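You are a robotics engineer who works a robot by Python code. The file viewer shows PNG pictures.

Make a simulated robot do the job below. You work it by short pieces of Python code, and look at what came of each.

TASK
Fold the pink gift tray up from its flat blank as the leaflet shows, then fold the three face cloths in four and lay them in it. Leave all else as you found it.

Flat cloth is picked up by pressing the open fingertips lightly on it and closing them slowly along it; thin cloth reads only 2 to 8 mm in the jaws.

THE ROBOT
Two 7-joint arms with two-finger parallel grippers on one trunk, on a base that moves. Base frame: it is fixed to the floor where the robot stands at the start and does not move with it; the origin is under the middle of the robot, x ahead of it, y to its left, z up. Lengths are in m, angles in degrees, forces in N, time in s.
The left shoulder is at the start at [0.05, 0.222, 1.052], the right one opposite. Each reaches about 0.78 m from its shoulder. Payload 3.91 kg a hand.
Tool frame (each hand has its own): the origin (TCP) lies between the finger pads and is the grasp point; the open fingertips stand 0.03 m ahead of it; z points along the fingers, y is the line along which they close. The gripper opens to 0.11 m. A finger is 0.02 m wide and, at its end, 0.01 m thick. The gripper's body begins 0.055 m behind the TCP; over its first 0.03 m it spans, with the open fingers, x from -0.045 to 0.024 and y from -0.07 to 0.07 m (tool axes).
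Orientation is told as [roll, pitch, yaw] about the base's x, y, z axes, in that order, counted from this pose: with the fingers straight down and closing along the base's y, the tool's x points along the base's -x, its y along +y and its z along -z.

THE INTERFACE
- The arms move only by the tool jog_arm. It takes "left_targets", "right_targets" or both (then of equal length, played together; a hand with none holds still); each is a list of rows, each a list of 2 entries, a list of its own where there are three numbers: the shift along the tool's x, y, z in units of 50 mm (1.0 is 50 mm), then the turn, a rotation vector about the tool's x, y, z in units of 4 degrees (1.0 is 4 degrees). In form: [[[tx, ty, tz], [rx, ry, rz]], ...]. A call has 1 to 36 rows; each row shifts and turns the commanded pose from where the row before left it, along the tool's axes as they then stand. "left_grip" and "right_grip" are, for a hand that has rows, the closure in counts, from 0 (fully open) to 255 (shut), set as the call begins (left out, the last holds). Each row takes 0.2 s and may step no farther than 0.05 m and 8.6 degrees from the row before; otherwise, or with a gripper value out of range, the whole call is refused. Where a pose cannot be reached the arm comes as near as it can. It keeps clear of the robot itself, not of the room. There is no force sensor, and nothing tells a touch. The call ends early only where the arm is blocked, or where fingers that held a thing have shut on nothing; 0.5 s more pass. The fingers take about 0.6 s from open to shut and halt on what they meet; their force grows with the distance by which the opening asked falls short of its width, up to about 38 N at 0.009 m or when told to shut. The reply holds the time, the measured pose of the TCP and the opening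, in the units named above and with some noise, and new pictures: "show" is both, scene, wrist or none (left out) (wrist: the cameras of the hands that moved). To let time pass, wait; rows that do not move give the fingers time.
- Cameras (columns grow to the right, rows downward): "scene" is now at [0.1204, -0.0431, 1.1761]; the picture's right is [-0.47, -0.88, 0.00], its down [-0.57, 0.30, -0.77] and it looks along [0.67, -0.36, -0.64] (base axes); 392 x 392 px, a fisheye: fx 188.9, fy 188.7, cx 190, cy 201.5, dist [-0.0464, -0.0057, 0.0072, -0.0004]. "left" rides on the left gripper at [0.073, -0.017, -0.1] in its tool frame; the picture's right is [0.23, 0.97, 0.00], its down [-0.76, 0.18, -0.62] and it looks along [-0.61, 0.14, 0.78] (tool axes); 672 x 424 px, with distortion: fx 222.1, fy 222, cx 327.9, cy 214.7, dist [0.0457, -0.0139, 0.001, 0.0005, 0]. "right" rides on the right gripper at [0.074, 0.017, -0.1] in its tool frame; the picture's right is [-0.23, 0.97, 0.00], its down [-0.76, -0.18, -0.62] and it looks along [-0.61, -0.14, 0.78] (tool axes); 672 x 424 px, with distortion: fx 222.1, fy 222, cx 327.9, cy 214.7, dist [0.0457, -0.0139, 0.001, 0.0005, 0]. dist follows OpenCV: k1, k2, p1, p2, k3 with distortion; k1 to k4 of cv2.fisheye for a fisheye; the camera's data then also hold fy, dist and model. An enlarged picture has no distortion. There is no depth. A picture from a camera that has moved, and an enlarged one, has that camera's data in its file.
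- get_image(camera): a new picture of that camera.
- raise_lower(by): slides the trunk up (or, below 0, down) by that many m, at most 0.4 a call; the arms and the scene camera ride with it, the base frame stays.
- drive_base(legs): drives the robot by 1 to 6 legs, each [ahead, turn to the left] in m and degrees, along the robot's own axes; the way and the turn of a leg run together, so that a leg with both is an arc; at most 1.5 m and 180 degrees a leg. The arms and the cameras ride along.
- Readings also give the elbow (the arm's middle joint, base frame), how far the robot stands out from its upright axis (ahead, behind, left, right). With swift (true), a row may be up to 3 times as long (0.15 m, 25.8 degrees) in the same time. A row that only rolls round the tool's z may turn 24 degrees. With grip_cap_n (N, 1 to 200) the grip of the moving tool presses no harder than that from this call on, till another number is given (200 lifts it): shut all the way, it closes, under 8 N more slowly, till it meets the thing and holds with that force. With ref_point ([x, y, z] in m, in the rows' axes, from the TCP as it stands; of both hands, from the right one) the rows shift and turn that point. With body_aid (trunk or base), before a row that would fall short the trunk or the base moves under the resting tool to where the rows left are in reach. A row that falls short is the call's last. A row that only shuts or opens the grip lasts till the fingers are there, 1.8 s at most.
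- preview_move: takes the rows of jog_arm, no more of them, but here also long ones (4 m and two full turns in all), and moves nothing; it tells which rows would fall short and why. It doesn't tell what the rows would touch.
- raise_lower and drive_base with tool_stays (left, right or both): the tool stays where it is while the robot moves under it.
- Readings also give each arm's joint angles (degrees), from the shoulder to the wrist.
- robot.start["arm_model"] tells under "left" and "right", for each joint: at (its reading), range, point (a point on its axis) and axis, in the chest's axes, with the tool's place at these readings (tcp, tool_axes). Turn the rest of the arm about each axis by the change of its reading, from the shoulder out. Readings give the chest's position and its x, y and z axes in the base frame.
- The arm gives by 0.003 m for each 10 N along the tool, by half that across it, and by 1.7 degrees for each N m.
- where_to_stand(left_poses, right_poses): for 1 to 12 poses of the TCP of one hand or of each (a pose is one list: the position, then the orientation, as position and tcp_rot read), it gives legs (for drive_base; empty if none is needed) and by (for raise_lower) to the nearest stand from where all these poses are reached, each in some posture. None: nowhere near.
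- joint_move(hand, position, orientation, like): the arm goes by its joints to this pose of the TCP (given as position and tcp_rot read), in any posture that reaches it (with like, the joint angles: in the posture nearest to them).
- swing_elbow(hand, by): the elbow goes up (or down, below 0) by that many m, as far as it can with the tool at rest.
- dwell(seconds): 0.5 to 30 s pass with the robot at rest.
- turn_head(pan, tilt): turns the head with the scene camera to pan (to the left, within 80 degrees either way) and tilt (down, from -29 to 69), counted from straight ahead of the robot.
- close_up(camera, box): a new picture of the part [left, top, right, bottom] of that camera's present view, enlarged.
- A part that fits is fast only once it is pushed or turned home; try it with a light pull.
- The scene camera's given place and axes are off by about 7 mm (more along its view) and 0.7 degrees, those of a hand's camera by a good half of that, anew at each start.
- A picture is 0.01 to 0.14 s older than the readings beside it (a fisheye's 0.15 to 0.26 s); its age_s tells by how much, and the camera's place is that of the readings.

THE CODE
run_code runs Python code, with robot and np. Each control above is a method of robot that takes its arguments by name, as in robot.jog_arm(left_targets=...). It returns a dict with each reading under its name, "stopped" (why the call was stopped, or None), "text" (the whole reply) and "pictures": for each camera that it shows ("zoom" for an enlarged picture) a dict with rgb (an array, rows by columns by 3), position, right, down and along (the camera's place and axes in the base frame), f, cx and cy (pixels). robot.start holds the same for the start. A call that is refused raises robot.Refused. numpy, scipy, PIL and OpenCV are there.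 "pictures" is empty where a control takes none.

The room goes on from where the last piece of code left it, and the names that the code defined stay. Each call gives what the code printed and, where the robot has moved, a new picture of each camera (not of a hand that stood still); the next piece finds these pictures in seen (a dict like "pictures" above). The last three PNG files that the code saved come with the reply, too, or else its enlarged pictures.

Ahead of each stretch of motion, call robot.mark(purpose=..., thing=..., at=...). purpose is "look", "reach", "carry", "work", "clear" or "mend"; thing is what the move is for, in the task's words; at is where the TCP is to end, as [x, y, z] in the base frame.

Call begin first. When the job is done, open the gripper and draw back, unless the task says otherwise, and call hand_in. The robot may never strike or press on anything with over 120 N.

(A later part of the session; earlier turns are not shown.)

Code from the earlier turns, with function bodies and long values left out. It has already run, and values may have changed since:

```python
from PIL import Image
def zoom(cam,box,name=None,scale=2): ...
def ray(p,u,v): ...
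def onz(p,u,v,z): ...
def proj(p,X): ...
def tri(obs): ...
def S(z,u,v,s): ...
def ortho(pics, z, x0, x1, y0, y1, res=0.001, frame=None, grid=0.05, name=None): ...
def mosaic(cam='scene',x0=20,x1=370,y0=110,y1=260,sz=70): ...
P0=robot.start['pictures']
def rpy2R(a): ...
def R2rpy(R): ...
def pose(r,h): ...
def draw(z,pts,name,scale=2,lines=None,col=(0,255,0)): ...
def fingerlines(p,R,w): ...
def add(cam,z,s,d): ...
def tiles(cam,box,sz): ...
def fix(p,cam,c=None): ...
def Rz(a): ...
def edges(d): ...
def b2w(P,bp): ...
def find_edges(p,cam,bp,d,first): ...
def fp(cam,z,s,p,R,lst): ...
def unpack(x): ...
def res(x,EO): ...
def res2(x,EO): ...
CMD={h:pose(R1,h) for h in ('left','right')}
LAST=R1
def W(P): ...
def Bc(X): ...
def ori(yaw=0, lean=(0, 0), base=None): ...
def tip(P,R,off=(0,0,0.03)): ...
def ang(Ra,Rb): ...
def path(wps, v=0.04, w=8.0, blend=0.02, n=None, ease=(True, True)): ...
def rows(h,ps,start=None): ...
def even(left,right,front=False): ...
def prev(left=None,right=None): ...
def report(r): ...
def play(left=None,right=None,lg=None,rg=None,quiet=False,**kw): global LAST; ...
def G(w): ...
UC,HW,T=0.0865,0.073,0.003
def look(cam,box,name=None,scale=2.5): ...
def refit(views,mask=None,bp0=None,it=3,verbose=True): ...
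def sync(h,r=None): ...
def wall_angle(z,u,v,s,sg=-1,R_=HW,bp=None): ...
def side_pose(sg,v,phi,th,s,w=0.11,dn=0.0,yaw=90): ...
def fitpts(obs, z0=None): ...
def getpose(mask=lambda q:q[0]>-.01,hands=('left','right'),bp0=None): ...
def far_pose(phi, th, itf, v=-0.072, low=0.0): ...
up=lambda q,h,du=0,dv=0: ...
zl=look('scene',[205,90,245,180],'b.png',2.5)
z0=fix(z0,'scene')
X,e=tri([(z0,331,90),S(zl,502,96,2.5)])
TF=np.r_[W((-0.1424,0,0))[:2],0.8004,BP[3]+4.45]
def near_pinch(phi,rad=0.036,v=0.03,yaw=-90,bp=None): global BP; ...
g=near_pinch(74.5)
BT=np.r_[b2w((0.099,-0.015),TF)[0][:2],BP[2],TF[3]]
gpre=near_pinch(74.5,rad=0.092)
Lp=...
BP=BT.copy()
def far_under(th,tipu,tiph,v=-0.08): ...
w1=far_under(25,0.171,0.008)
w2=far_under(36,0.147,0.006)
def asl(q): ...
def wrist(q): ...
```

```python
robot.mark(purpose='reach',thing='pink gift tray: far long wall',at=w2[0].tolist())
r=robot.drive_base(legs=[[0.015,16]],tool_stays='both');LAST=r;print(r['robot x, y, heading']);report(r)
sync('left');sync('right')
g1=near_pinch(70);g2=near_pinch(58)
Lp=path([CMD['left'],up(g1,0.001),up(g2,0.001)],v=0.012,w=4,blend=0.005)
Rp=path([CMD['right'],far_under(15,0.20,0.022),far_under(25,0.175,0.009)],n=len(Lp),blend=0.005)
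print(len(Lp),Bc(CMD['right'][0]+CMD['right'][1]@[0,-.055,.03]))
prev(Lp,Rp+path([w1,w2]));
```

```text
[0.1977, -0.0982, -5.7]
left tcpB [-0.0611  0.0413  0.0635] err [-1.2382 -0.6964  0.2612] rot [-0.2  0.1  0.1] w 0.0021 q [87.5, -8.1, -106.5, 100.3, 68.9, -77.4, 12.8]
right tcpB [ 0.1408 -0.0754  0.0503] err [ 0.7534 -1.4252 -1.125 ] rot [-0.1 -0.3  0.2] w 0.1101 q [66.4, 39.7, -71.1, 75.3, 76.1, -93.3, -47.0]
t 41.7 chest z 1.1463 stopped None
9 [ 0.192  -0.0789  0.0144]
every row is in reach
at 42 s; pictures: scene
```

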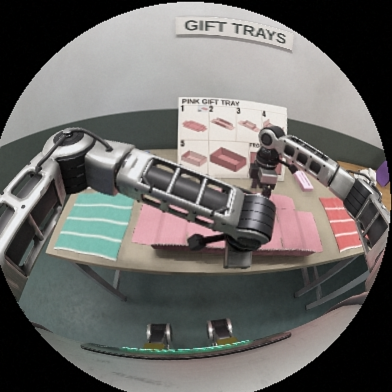

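```python
robot.mark(purpose='work',thing='pink gift tray: draw the blank nearer and tip its far edge up',at=Lp[-1][0].tolist())
r=play(Lp,Rp)
z2=look('right',[100,40,420,260],'b.png',1.5)
z=look('scene',[215,160,325,270],'a.png')
```

```text
left tcpB [-0.1225  0.0298  0.0564] err [ 0.1033 -0.1587  0.1442] rot [-0.1  0.1 -0. ] w 0.0021 q [84.9, -19.5, -112.8, 109.6, 52.4, -91.7, 39.6]
right tcpB [ 0.1375 -0.0792  0.0606] err [-0.3362  0.7665  1.1668] rot [ 0. -0. -0.] w 0.1101 q [70.6, 29.1, -71.9, 51.9, 83.3, -108.2, -61.5]
t 44.4 chest z 1.1461 stopped None
at 44 s; pictures: scene, right, left, b.png, a.png
```

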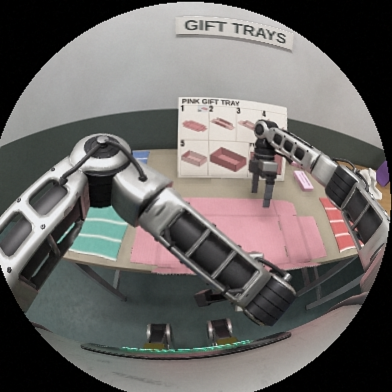

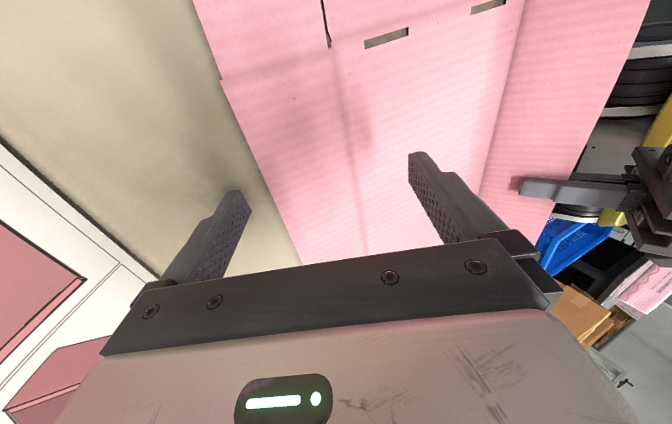

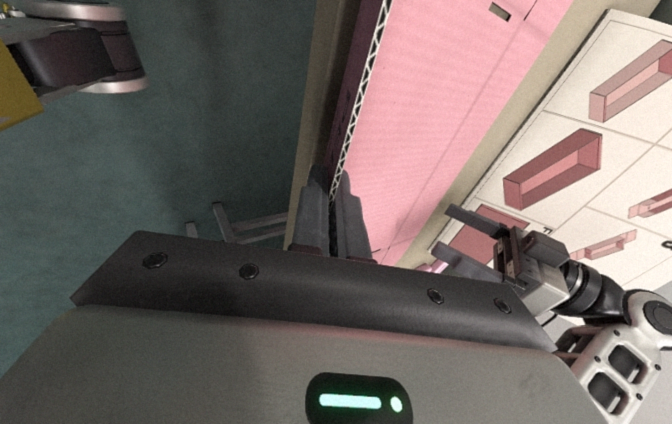

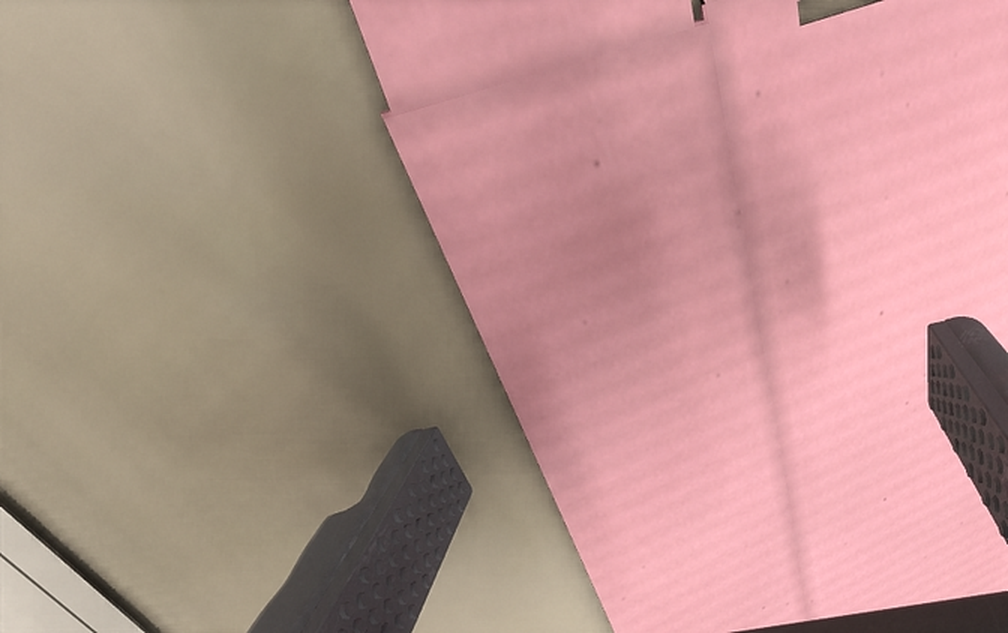

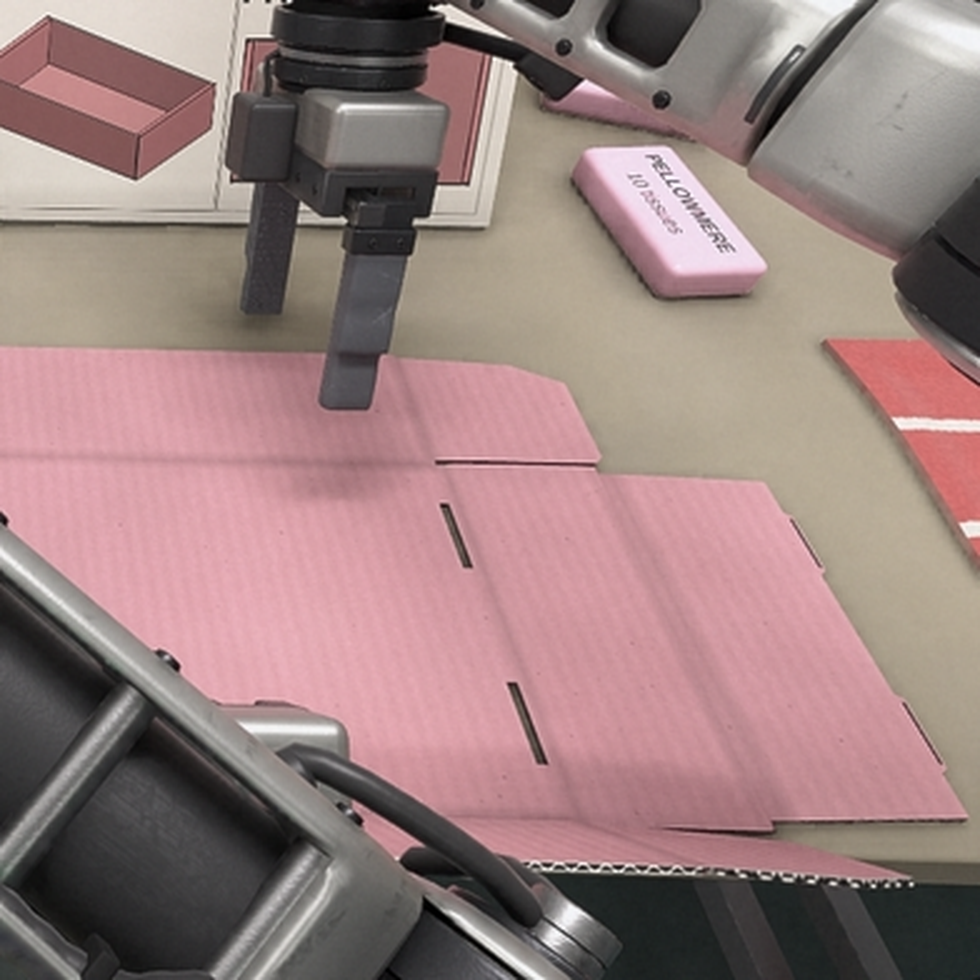

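```python
zr=look('right',[180,0,540,200],'b.png',1.5)
for a,b in (((392,356),(382,114)),((436,462),(700,22))):
    X,e=tri([S(z,*a,2.5),S(z2,*b,1.5)]);print(Bc(X),e)
```

```text
[ 0.1585 -0.1472 -0.0012] [0.0011, 0.0011]
[ 0.0876 -0.1473  0.0002] [0.0002, 0.0002]
at 44 s; pictures: b.png
```

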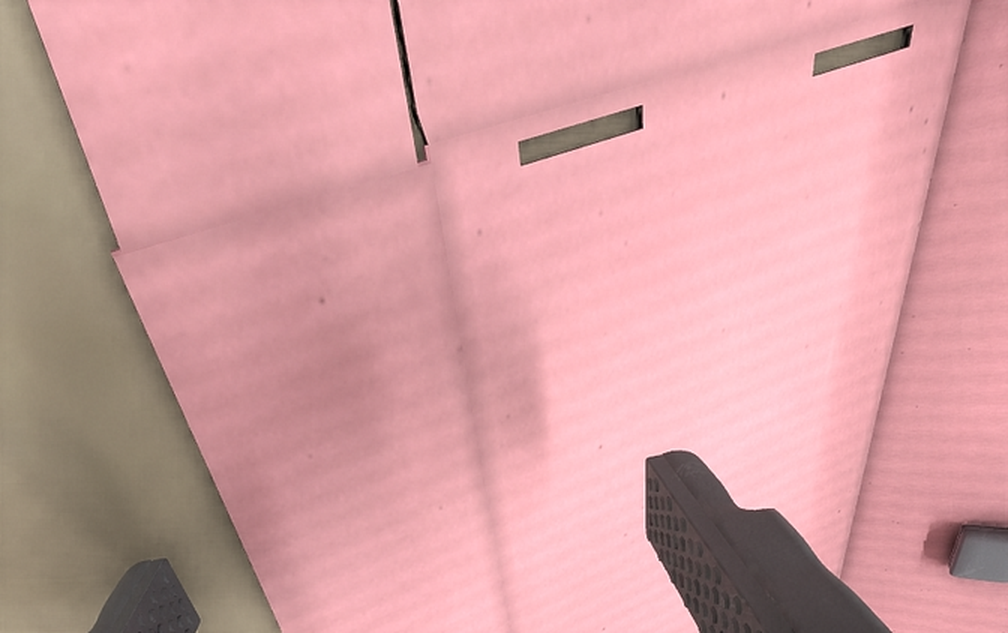

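```python
g3=up(near_pinch(52),0.025)
Lp=path([CMD['left'],g3],v=0.012,w=3)
Rp=path([CMD['right'],far_under(30,0.171,0.008)],n=len(Lp))
r=prev(Lp,Rp)
if 'every row' in r['text']:
    robot.mark(purpose='work',thing='pink gift tray: lift the blank so that its far edge rises',at=g3[0].tolist())
    r=play(Lp,Rp)
    z2=look('right',[100,40,420,260],'b.png',1.5)
    z=look('scene',[215,160,325,270],'a.png')
```

```text
every row is in reach
left tcpB [-0.1281  0.0297  0.0764] err [ 0.094  -0.3397  0.2224] rot [0.1 0.2 0.1] w 0.0021 q [86.9, -22.3, -112.3, 112.1, 51.0, -97.4, 43.3]
right tcpB [ 0.1381 -0.0797  0.0626] err [-0.258   0.2852  1.1192] rot [-0.  -0.1 -0.1] w 0.1101 q [71.8, 25.0, -72.5, 42.9, 83.8, -111.8, -65.7]
t 45.8 chest z 1.1461 stopped None
at 46 s; pictures: scene, right, left, b.png, a.png
```

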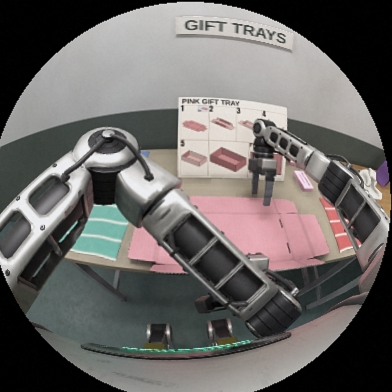

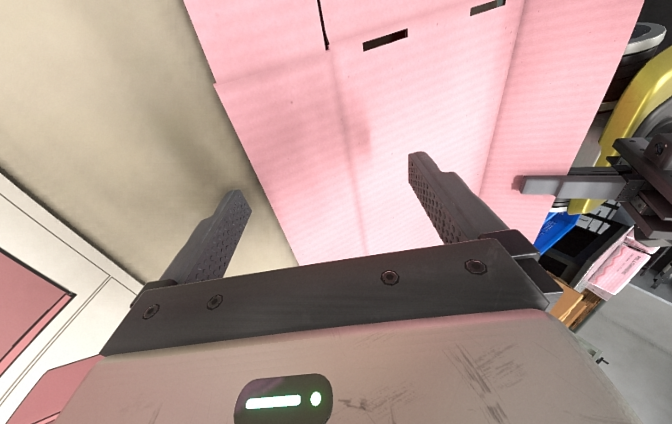

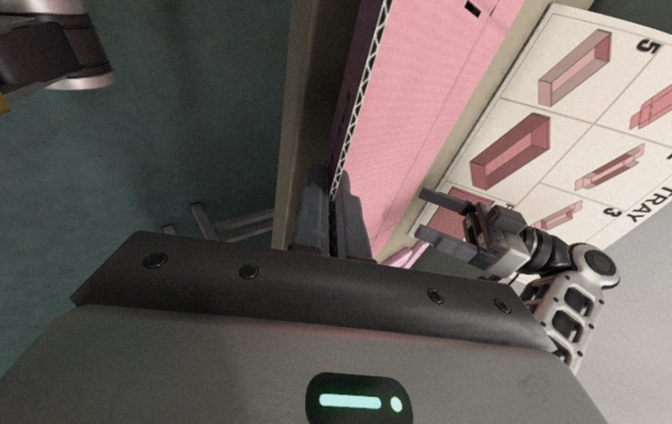

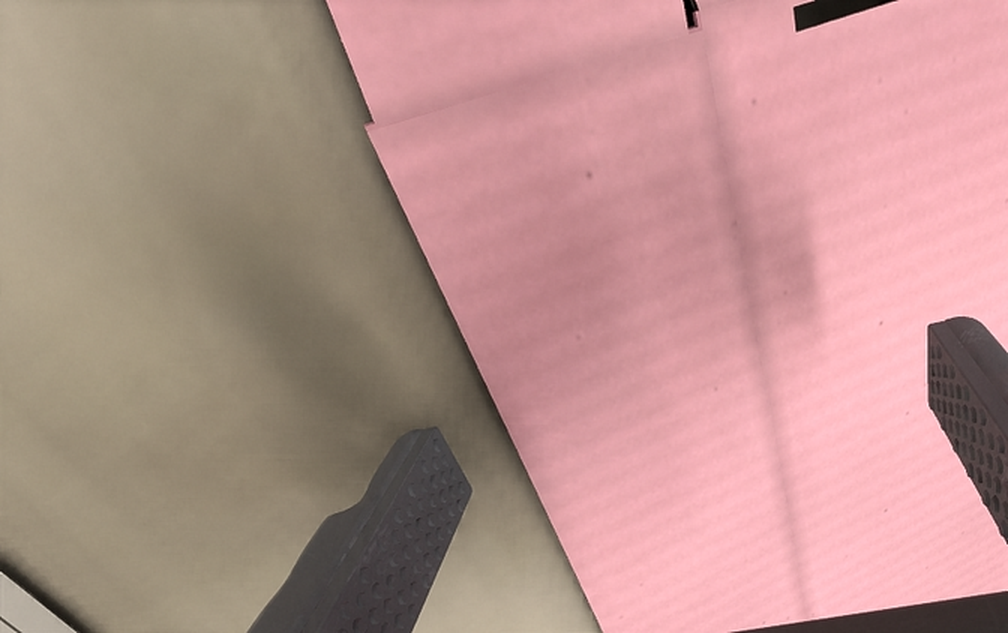

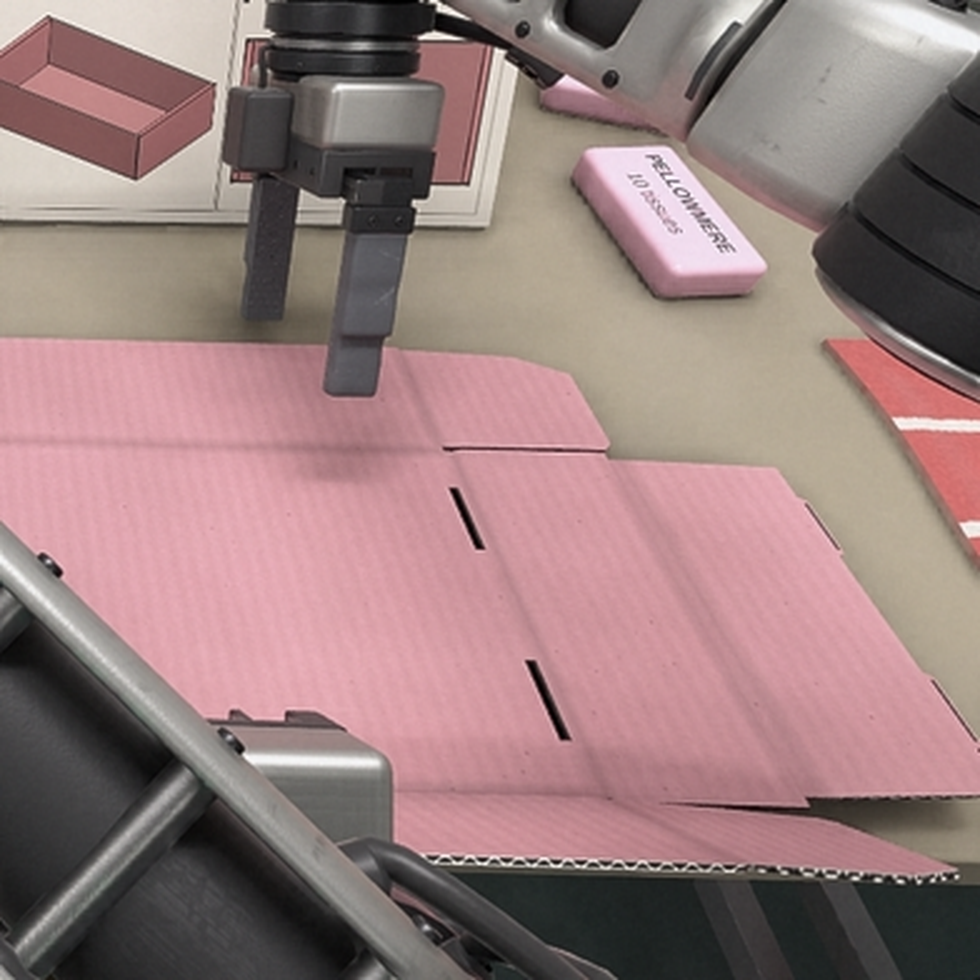

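```python
for a,b in (((398,348),(365,125)),((442,448),(697,27)),((456,488),(795,18))):
    X,e=tri([S(z,*a,2.5),S(z2,*b,1.5)]);print(Bc(X),e)
```

```text
[ 0.1579 -0.1475  0.0059] [0.0007, 0.0007]
[ 0.0873 -0.1467  0.0115] [0.0009, 0.0009]
[ 0.0626 -0.1438  0.0132] [0.0001, 0.0001]
at 46 s; pictures: none, as the robot has not moved
```

```python
g4=up(near_pinch(52),0.049);g5=up(near_pinch(65),0.0005)
w2=far_under(36,0.145,0.005)
L1=path([CMD['left'],g4],v=0.012);R1_=[CMD['right']]*(len(L1)-1)+path([CMD['right'],w2],v=0.01,w=3)
L1+=[g4]*(len(R1_)-len(L1));L1+=path([g4,g5],v=0.014,w=4)
r=prev(L1,R1_)
if 'every row' in r['text']:
    robot.mark(purpose='reach',thing='pink gift tray: finger under the far long wall',at=w2[0].tolist())
    r=play(L1,R1_)
    z2=look('right',[100,40,420,260],'b.png',1.5)
    z=look('scene',[215,160,325,270],'a.png')
```

```text
every row is in reach
left tcpB [-0.1155  0.0302  0.06  ] err [0.077  0.2195 0.2542] rot [-0.1  0.  -0.2] w 0.0021 q [83.8, -15.6, -108.7, 108.1, 57.1, -88.8, 32.5]
right tcpB [ 0.1178 -0.0799  0.0627] err [-0.3442  0.1012  1.1013] rot [ 0.3 -0.1 -0.2] w 0.1101 q [72.8, 25.9, -79.0, 43.5, 92.0, -113.9, -64.5]
t 48.5 chest z 1.1466 stopped None
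at 49 s; pictures: scene, right, left, b.png, a.png
```

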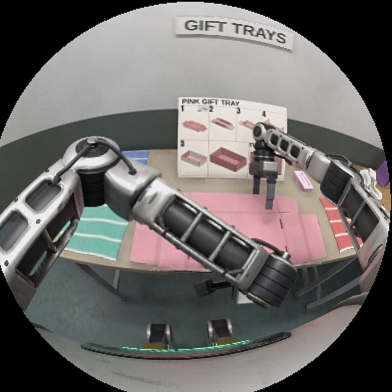

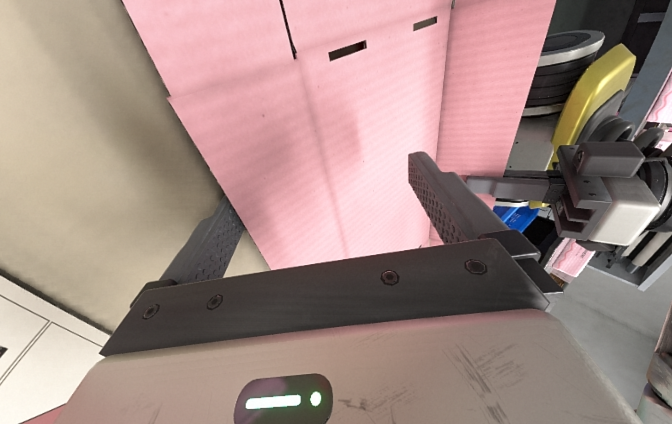

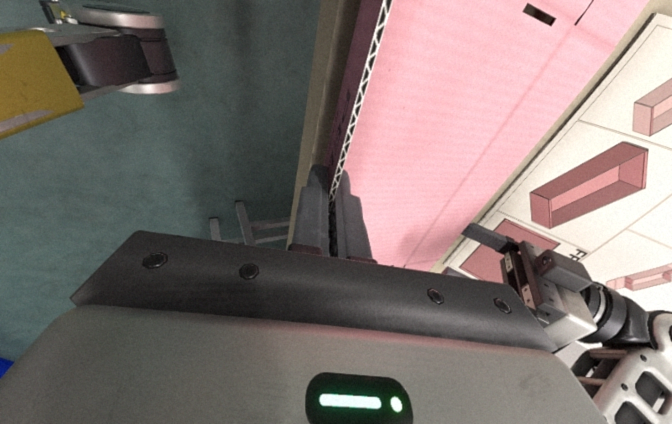

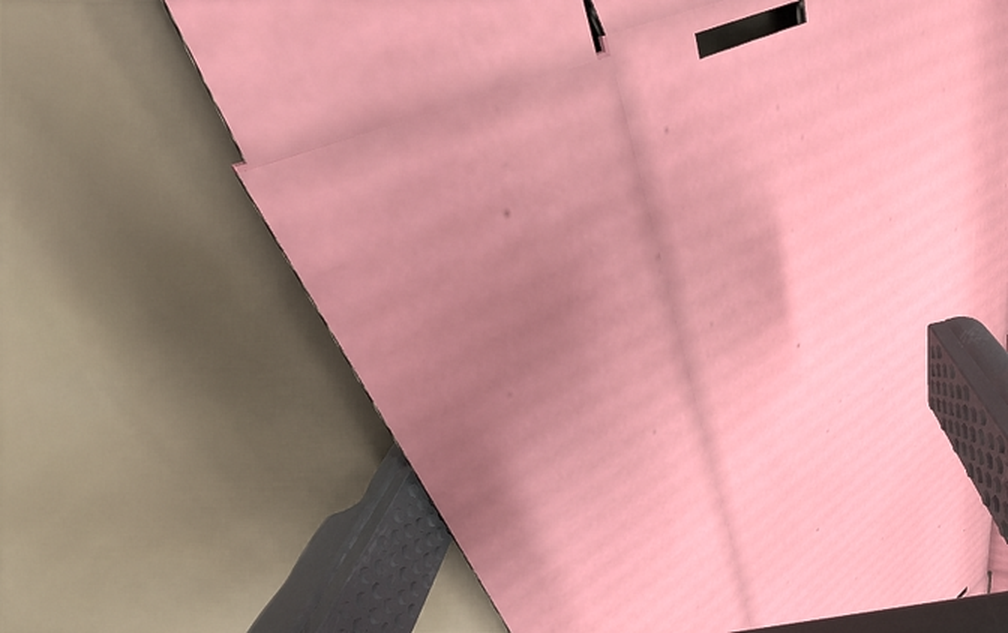

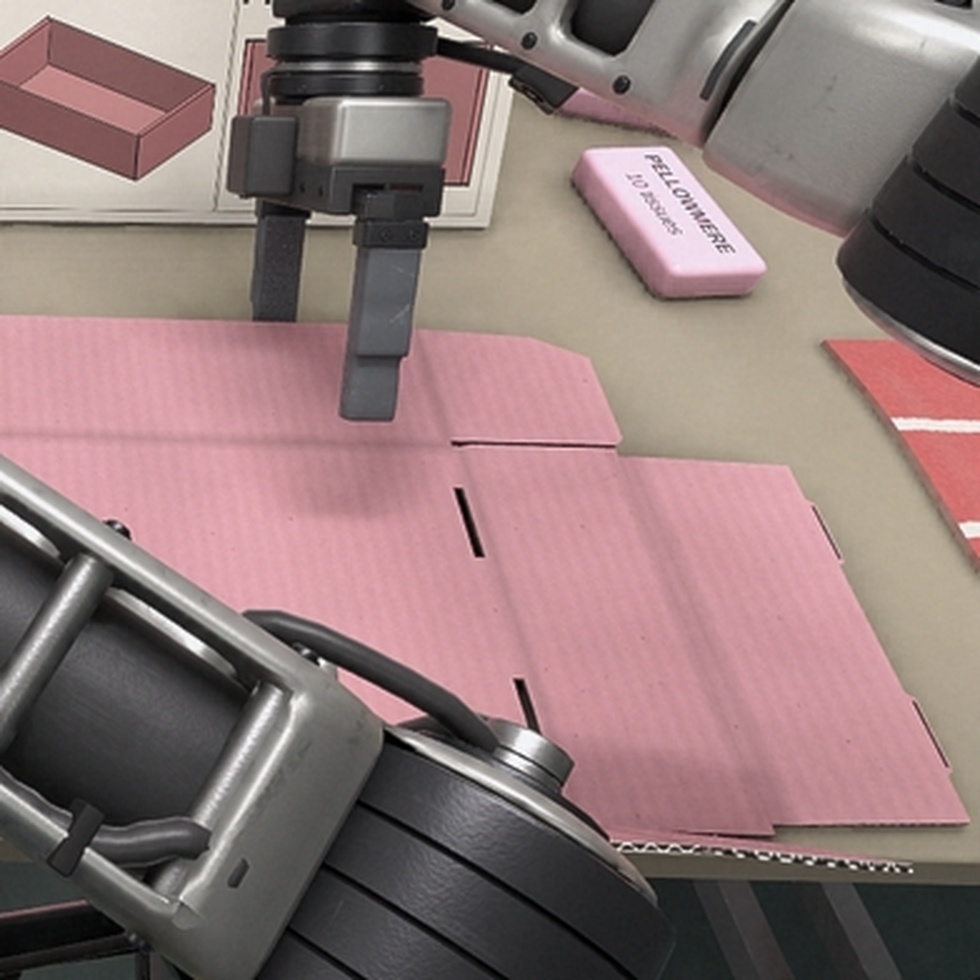

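```python
CMD['right']=(CMD['right'][0]+Rz(BP[3])@np.array([-.0003,.0001,.001]),CMD['right'][1])
Rhold=ori(-90,(1.0,0))
def holdpose(h,u=-0.0245,v=0.03,R=None): return tip((u,v,h),Rhold if R is None else R)
Lp=[CMD['left']]+path([CMD['left'],near_pinch(72,rad=0.09),holdpose(0.092,-0.07,R=ori(-90,(-6,0))),holdpose(0.085,-0.03),holdpose(0.05),holdpose(0.013)],v=0.03,blend=0.008)
n=len(Lp)
Lp+=[holdpose(h) for h in (0.008,0.003,-0.002,-0.006,-0.0095,-0.0105)]
Rp=[CMD['right']]*(n+1)+[up(CMD['right'],0,-0.0025*k/4) for k in (1,2,3,4)]
r=prev(Lp,Rp)
if 'every row' in r['text']:
    robot.mark(purpose='work',thing='pink gift tray: press the floor down flat',at=Lp[-1][0].tolist())
    r=play(Lp,Rp,lg=G(0.055))
    z2=look('right',[100,40,420,260],'b.png',1.5)
    z=look('scene',[180,160,320,280],'a.png')
```

```text
every row is in reach
left tcpB [-0.0238  0.0294  0.0296] err [ 0.1629 -0.5758 10.1046] rot [-0.  -0.7 -0. ] w 0.054 q [75.5, -10.1, -98.6, 76.8, 77.7, -81.2, -7.3]
right tcpB [ 0.1151 -0.0802  0.0622] err [-0.2468 -0.2743 -0.3987] rot [-0.  -0.1 -0.3] w 0.1101 q [73.8, 26.6, -82.3, 44.4, 94.8, -112.7, -63.8]
t 52.3 chest z 1.1465 stopped None
at 52 s; pictures: scene, left, b.png, a.png
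```

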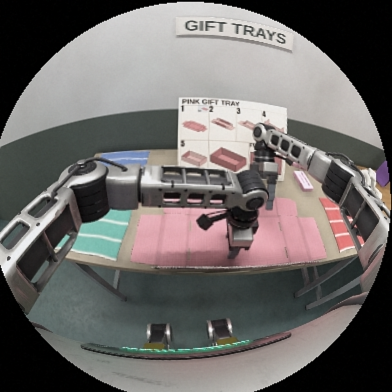

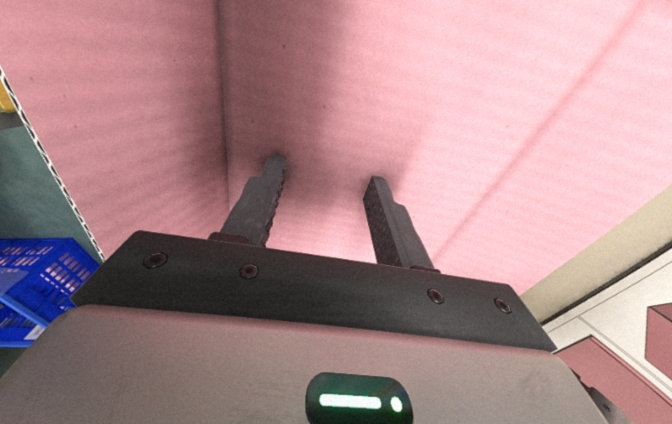

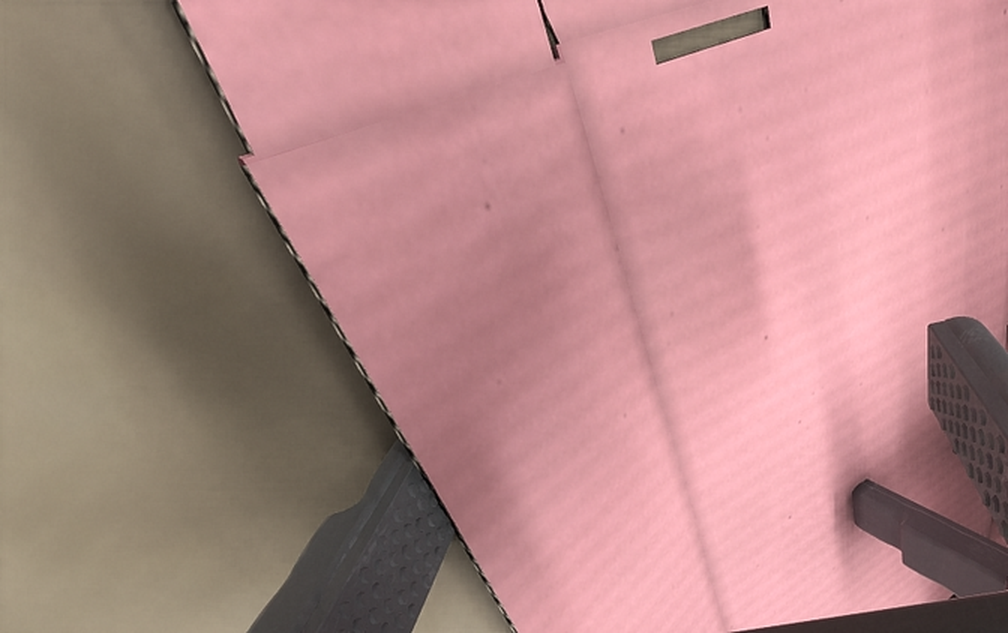

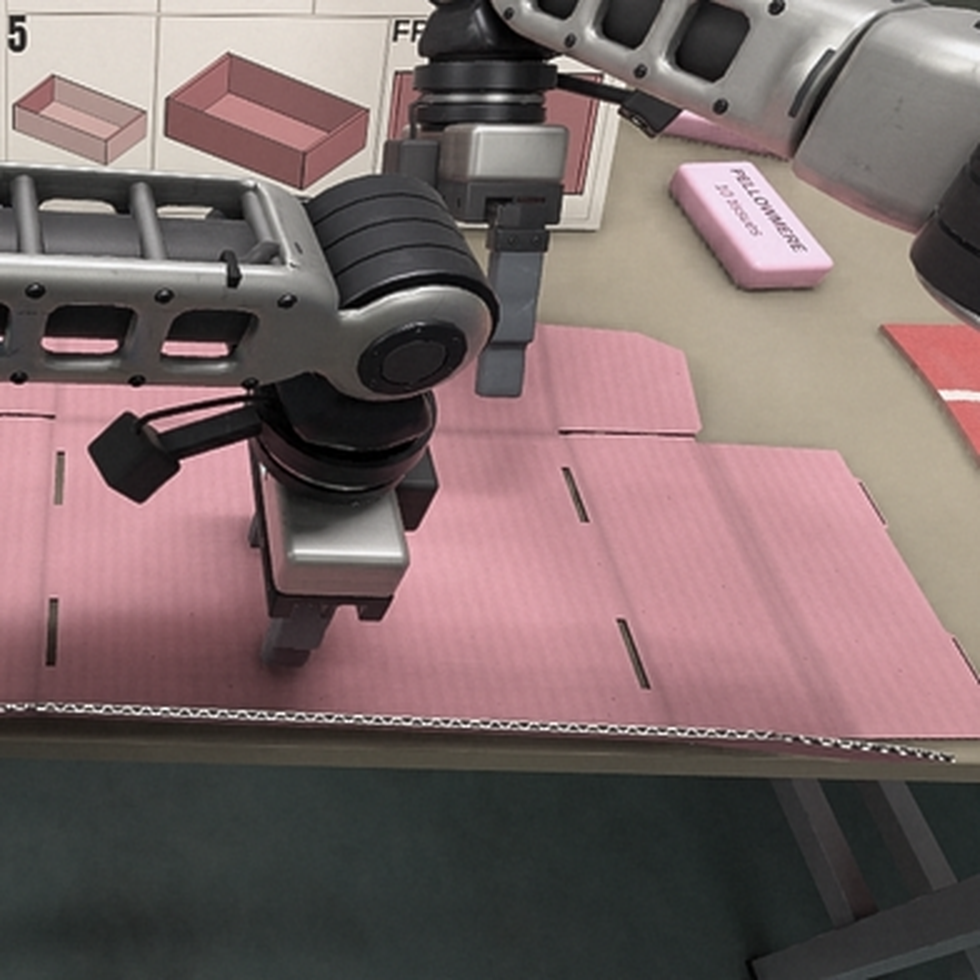

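```python
def getpose(mask=lambda q:abs(q[0])<.085,hands=('left','right'),bp0=None,box=(120,175,335,285)):
    V=[('scene',p) for p in tiles('scene',box,(65,65))]
    for h in hands: V+=[(h,p) for p in tiles(h,[0,0,671,280],(240,150))]
    b=refit(V,mask=mask,bp0=bp0);print('moved',Bc(b[:3]),round(b[3]-BP[3],2));return b
BP=getpose()
print('near',wall_angle(z,450,717,2.5),'far',wall_angle(z2,335,330,1.5,sg=1))
print(Bc(CMD['right'][0]),[Bc(side_pose(1,-0.08,18,36,s)[0]) for s in (.018,.021,.024)])
```

```text
fit [  0.5478  -0.3043   0.8032 -12.9207] 160 0.22388973656659564 mm
moved [-0.0022 -0.0018  0.    ] -0.76
near [(np.float64(71.7), array([-0.1094, -0.0189,  0.0693])), (np.float64(-115.6), array([-0.055 , -0.0704, -0.0658]))] far [(np.float64(16.7), array([ 0.1564, -0.1178,  0.021 ])), (np.float64(-22.0), array([ 0.1542, -0.1056, -0.0273]))]
[ 0.1186 -0.0765  0.0626] [array([ 0.1193, -0.08  ,  0.0617]), array([ 0.1175, -0.08  ,  0.0593]), array([ 0.1157, -0.08  ,  0.0569])]
at 52 s; pictures: 272_zoom.png, 273_zoom.png, 274_zoom.png
```

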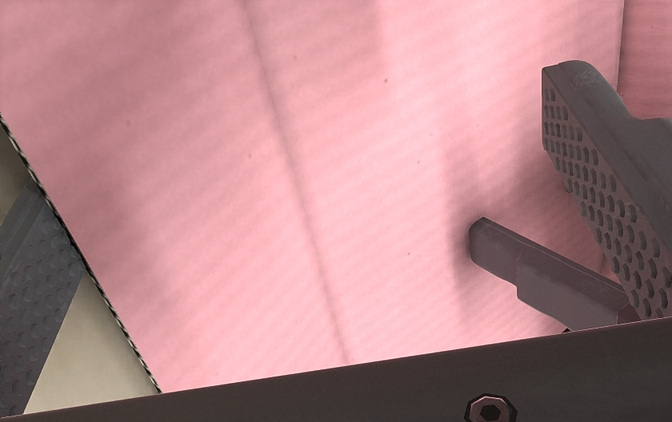

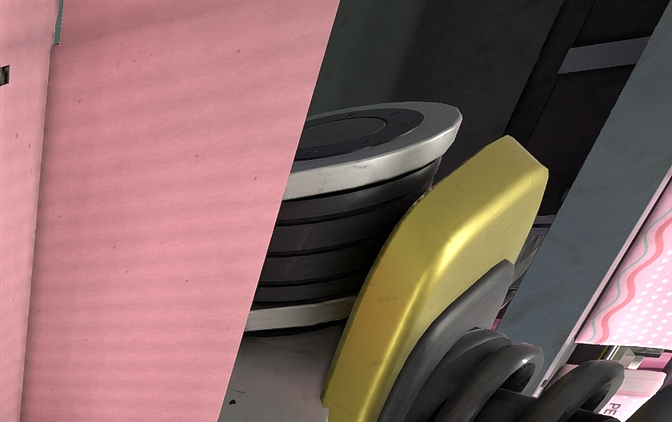

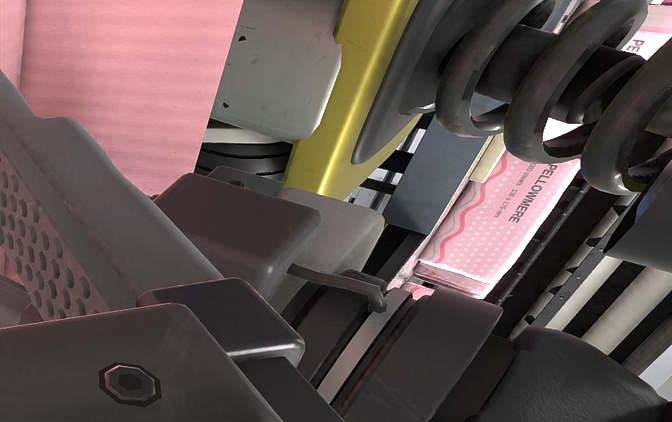

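```python
seq=[(23,35,.018),(31,33,.019),(41,30,.019),(52,27,.019),(64,23,.018),(77,19,.017),(90,15,.015),(103,12,.014),(116,9,.013),(128,7,.012),(139,6,.012),(148,5,.012),(154,5,.012),(155,5,.012),(155,5,.012),(155,5,.012)]
back=[(144,5,.012),(130,5,.012),(115,5,.012),(100,5,.012),(86,4,.012),(75,3,.012),(67,2,.012)]
Rp=[side_pose(1,-0.077,*a) for a in seq+back]
r=prev(None,Rp)
if 'every row' in r['text']:
    robot.mark(purpose='work',thing='pink gift tray: fold the far long wall up and crease it',at=Rp[-1][0].tolist())
    r=play(None,Rp)
    z2=look('right',[100,0,420,260],'b.png',1.5)
    z=look('scene',[180,160,320,280],'a.png')
```

```text
every row is in reach
left tcpB [-0.0222  0.0307  0.0296] err [ 0.0203 -0.8133 10.1046] rot [-0.1 -0.7 -0.1] w 0.054 q [75.6, -10.1, -98.5, 76.9, 77.7, -81.1, -7.4]
right tcpB [ 0.063  -0.077   0.0859] err [-0.0148 -0.0469  0.2715] rot [ 0.1 -0.2 -0.2] w 0.1101 q [73.8, 55.5, -82.1, 105.1, 81.5, -88.0, -33.8]
t 57.9 chest z 1.1456 stopped None
at 58 s; pictures: scene, right, b.png, a.png
```

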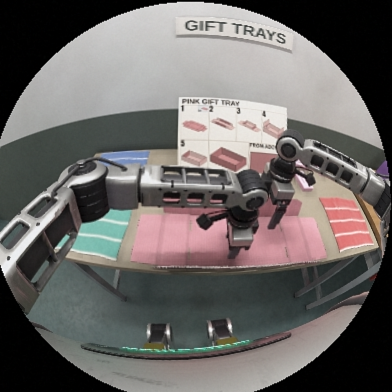

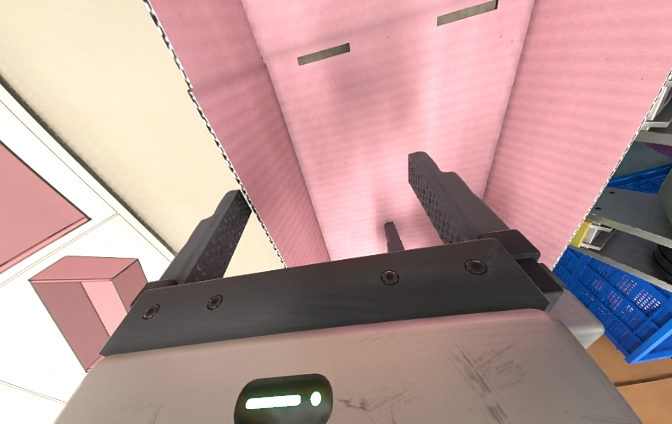

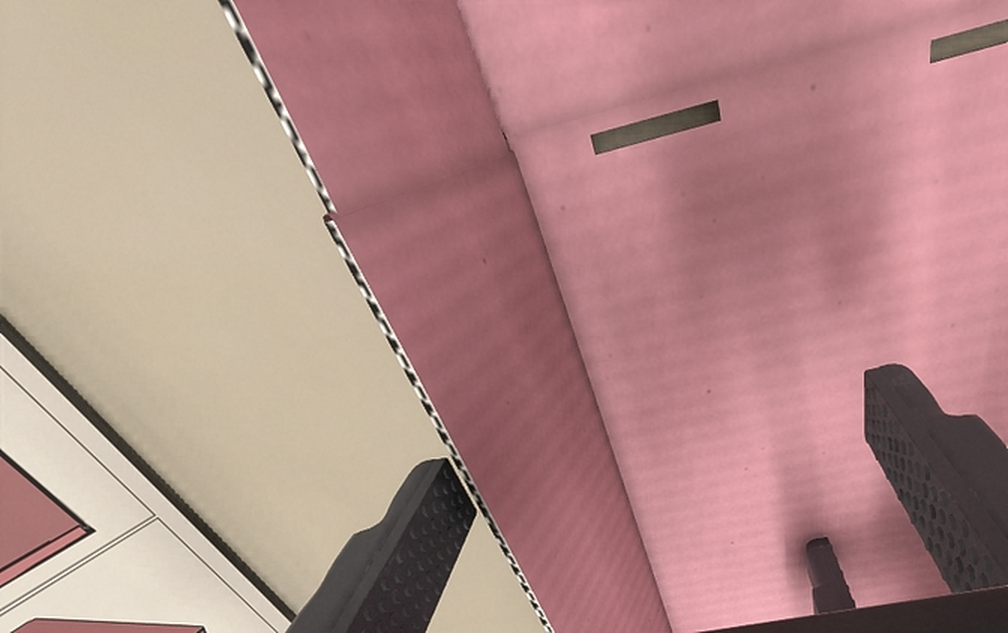

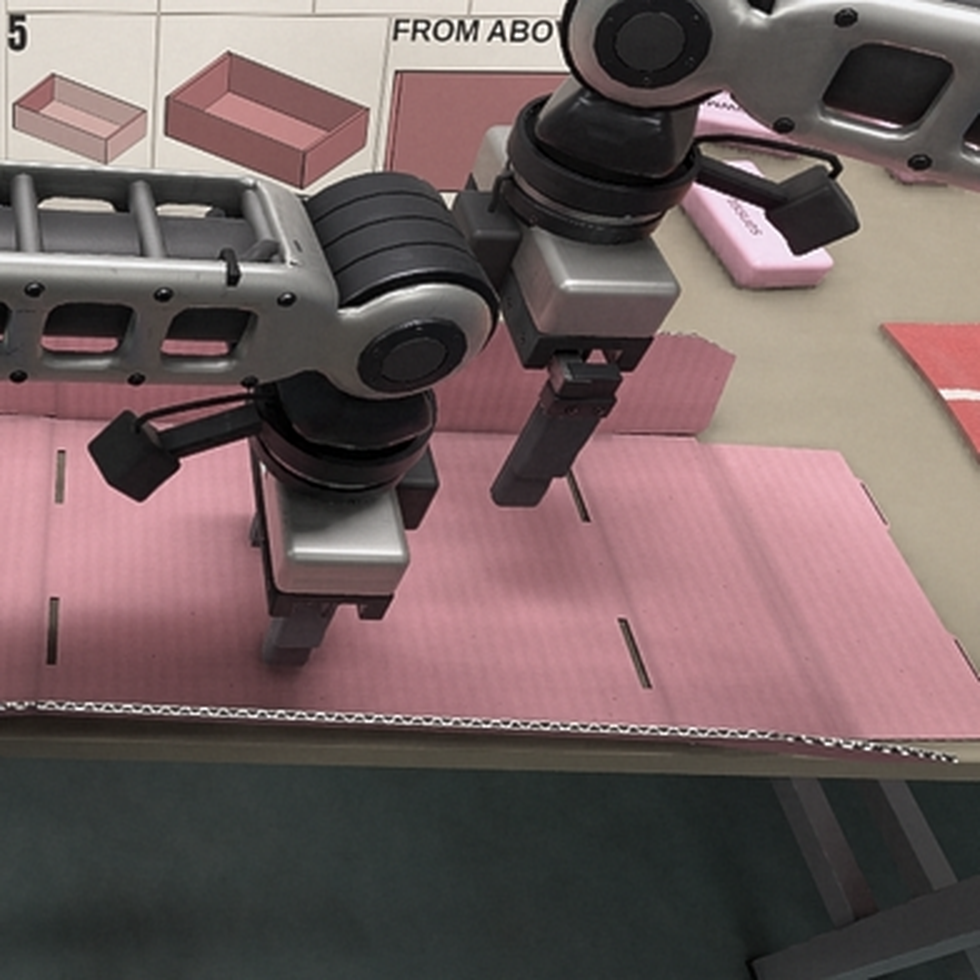

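```python
BP=getpose();Image.fromarray(z['rgb']).save('a.png')
print('near',wall_angle(z,450,715,2.5),'far',wall_angle(z2,400,335,1.5,sg=1))
def earpts(sg,sv,phi,e):
    # outline of an ear (inner face); sg: near -1 / far +1, sv: left +1 / right -1, e: fold angle of the ear
    f,e=np.radians(phi),np.radians(e)
    d=np.array([sg*np.cos(f),0,np.sin(f)]);ni=np.array([-sg*np.sin(f),0,np.cos(f)]);H=np.array([sg*UC,sv*0.1455,0])
    a=np.cos(e)*np.array([0,sv,0])+np.sin(e)*ni
    return [H+r_*d+l*a for l,r_ in ((0,.003),(.077,.003),(.082,.007),(.082,.055),(.057,.067),(0,.0705),(0,.003))]
def wallpts(sg,phi):
    f=np.radians(phi);d=np.array([sg*np.cos(f),0,np.sin(f)])
    return [np.array([sg*UC,v,0])+r_*d for v,r_ in ((.1455,0),(.1455,HW),(-.1455,HW),(-.1455,0),(.1455,0))]
def model(zz,name,phis,es,scale=2.5,extra=[]):
    L=[b2w(np.array(wallpts(sg,phis[sg])),BP) for sg in (-1,1)]+[b2w(np.array(earpts(sg,sv,phis[sg],es[(sg,sv)])),BP) for sg in (-1,1) for sv in (-1,1)]
    draw(zz,None,name,scale,L+extra)
PHI={-1:72,1:72};ES={(a,b):-5 for a in (-1,1) for b in (-1,1)}
model(look('scene',[250,190,330,280]),'a.png',PHI,ES);model(look('scene',[120,190,210,285]),'b.png',PHI,ES)
model(look('right',[60,0,380,200]),'c.png',PHI,ES,1.5)
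```

```text
fit [  0.5475  -0.3047   0.8032 -13.0557] 151 0.27518896755596156 mm
moved [-0.0002 -0.0004  0.    ] -0.13
near [(np.float64(72.1), array([-0.1089, -0.0186,  0.0695])), (np.float64(-116.3), array([-0.0541, -0.07  , -0.0654]))] far [(np.float64(74.2), array([ 0.1064, -0.1231,  0.0702])), (np.float64(-20.6), array([ 0.1548, -0.0994, -0.0257]))]
at 58 s; pictures: a.png, b.png, c.png
```

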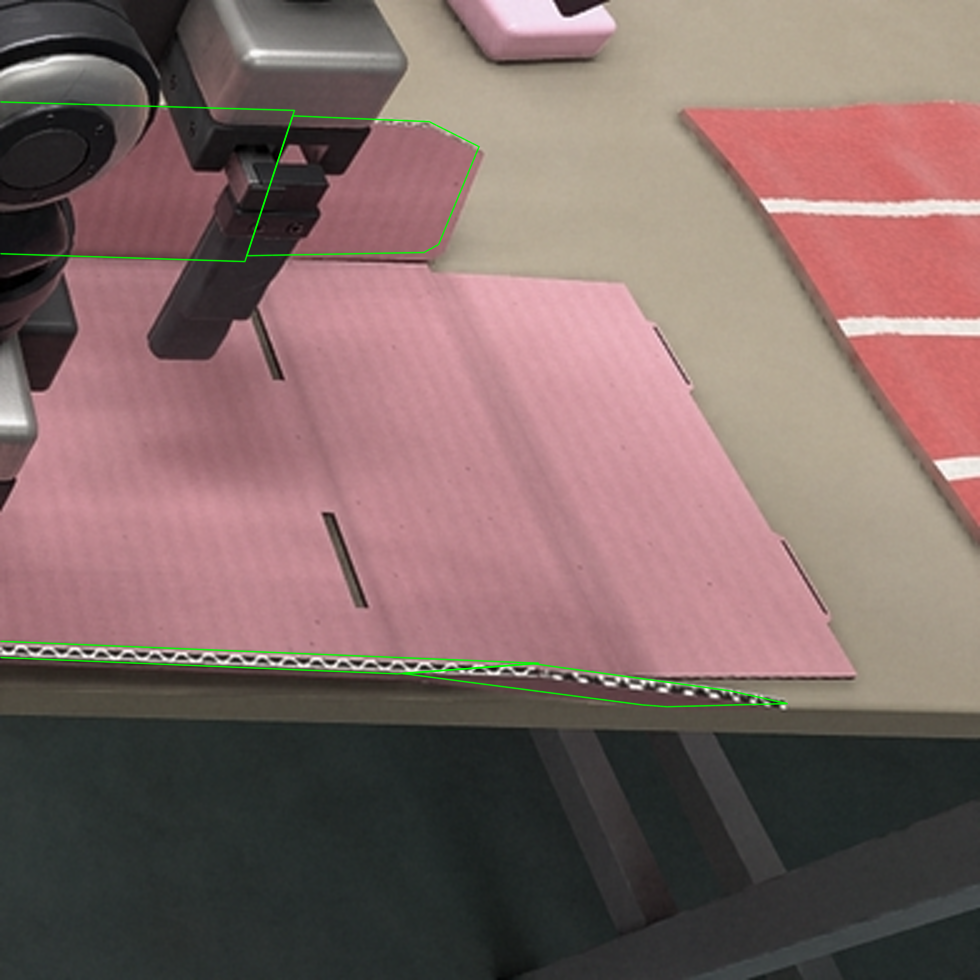

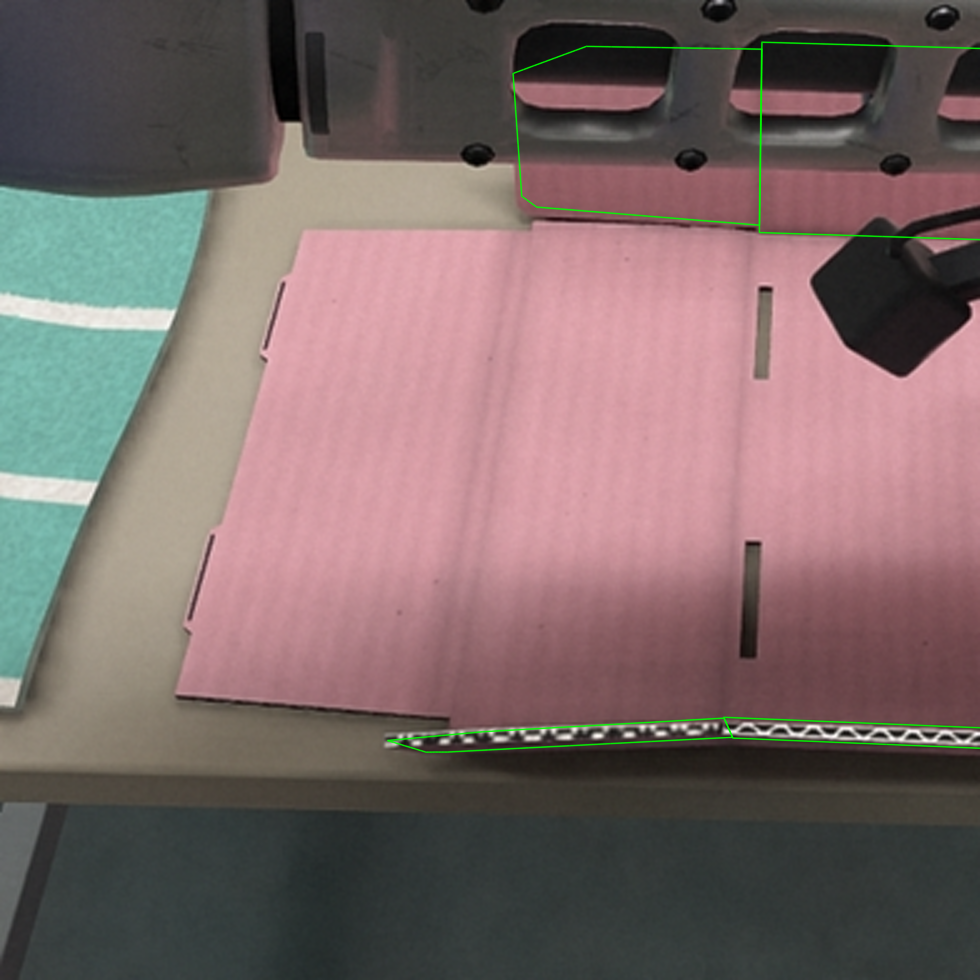

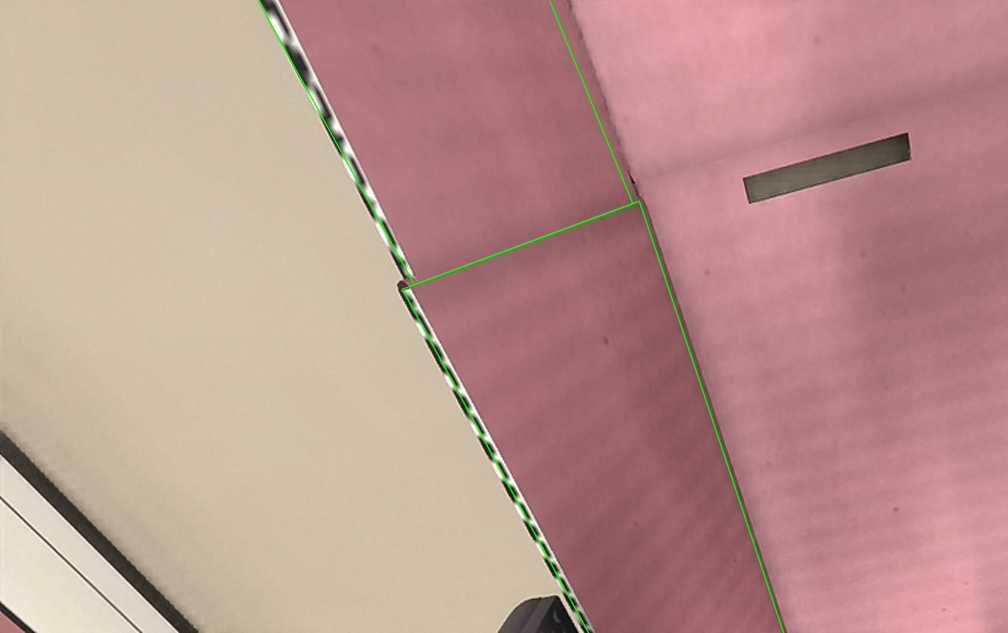

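```python
PHI={-1:72,1:74}
def ear_post(sg,sv,e,h=0.03,gap=0.0,yaw=None):
    yaw=(90 if sv<0 else -90) if yaw is None else yaw
    er=np.radians(e);dl=np.interp(e,[0,45,90,160],[.002,.004,.012,.0125]);l=np.interp(e,[0,60,100,160],[.058,.056,.05,.042])
    a=np.array([-sg*np.sin(er),sv*np.cos(er),0]);n=np.array([sg*np.cos(er),sv*np.sin(er),0])
    au=np.interp(e,[0,70,110],[.016,.015,.010])
    P=np.array([sg*(UC+dl),sv*.1455,h])+l*a+(.0014+gap+abs(n[0])*au+abs(n[1])*.0105)*n
    return tip(P,ori(yaw))
def ear_sweep(sg,sv,e0,e1,**k): return [ear_post(sg,sv,e,**k) for e in np.linspace(e0,e1,int(abs(e1-e0)/8)+2)]
Rv=ori(90)
Rp=path([CMD['right'],tip((0.082,-0.095,0.088),Rv),tip((0.135,-0.17,0.088),Rv),tip((0.140,-0.2,0.055),Rv),tip((0.132,-0.203,0.03),Rv)],v=0.032,blend=0.01,ease=(True,False))
Rp+=path([Rp[-1]]+ear_sweep(1,-1,0,158),v=0.019,blend=0.003,ease=(False,True));Rp+=[Rp[-1]]
print(len(Rp),Bc(Rp[-1][0]))
r=prev(None,Rp)
if 'every row' in r['text']:
    robot.mark(purpose='work',thing='pink gift tray: fold the far right ear in',at=Rp[-1][0].tolist())
    r=play(None,Rp,rg=255,grip_cap_n=7)
    ES[(1,-1)]=158
    z2=look('right',[100,0,420,260]);model(z2,'b.png',{-1:72,1:68},ES,1.5)
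    z=look('scene',[240,180,320,260]);model(z,'a.png',{-1:72,1:68},ES)
```

```text
19 [ 0.0696 -0.1118  0.06  ]
every row is in reach
left tcpB [-0.0213  0.0335  0.0297] err [ 0.7916  1.6236 10.2046] rot [ 0.2 -0.7  0.6] w 0.0543 q [75.5, -10.0, -98.6, 76.7, 77.6, -81.4, -7.0]
right tcpB [ 0.0702 -0.1109  0.0601] err [0.5705 0.9262 0.1   ] rot [ 0.1 -0.1 -0. ] w 0.0501 q [70.3, 59.8, -82.8, 103.5, 78.2, -82.6, -39.0]
t 62.2 chest z 1.1469 stopped None
at 63 s; pictures: scene, right, b.png, a.png
```

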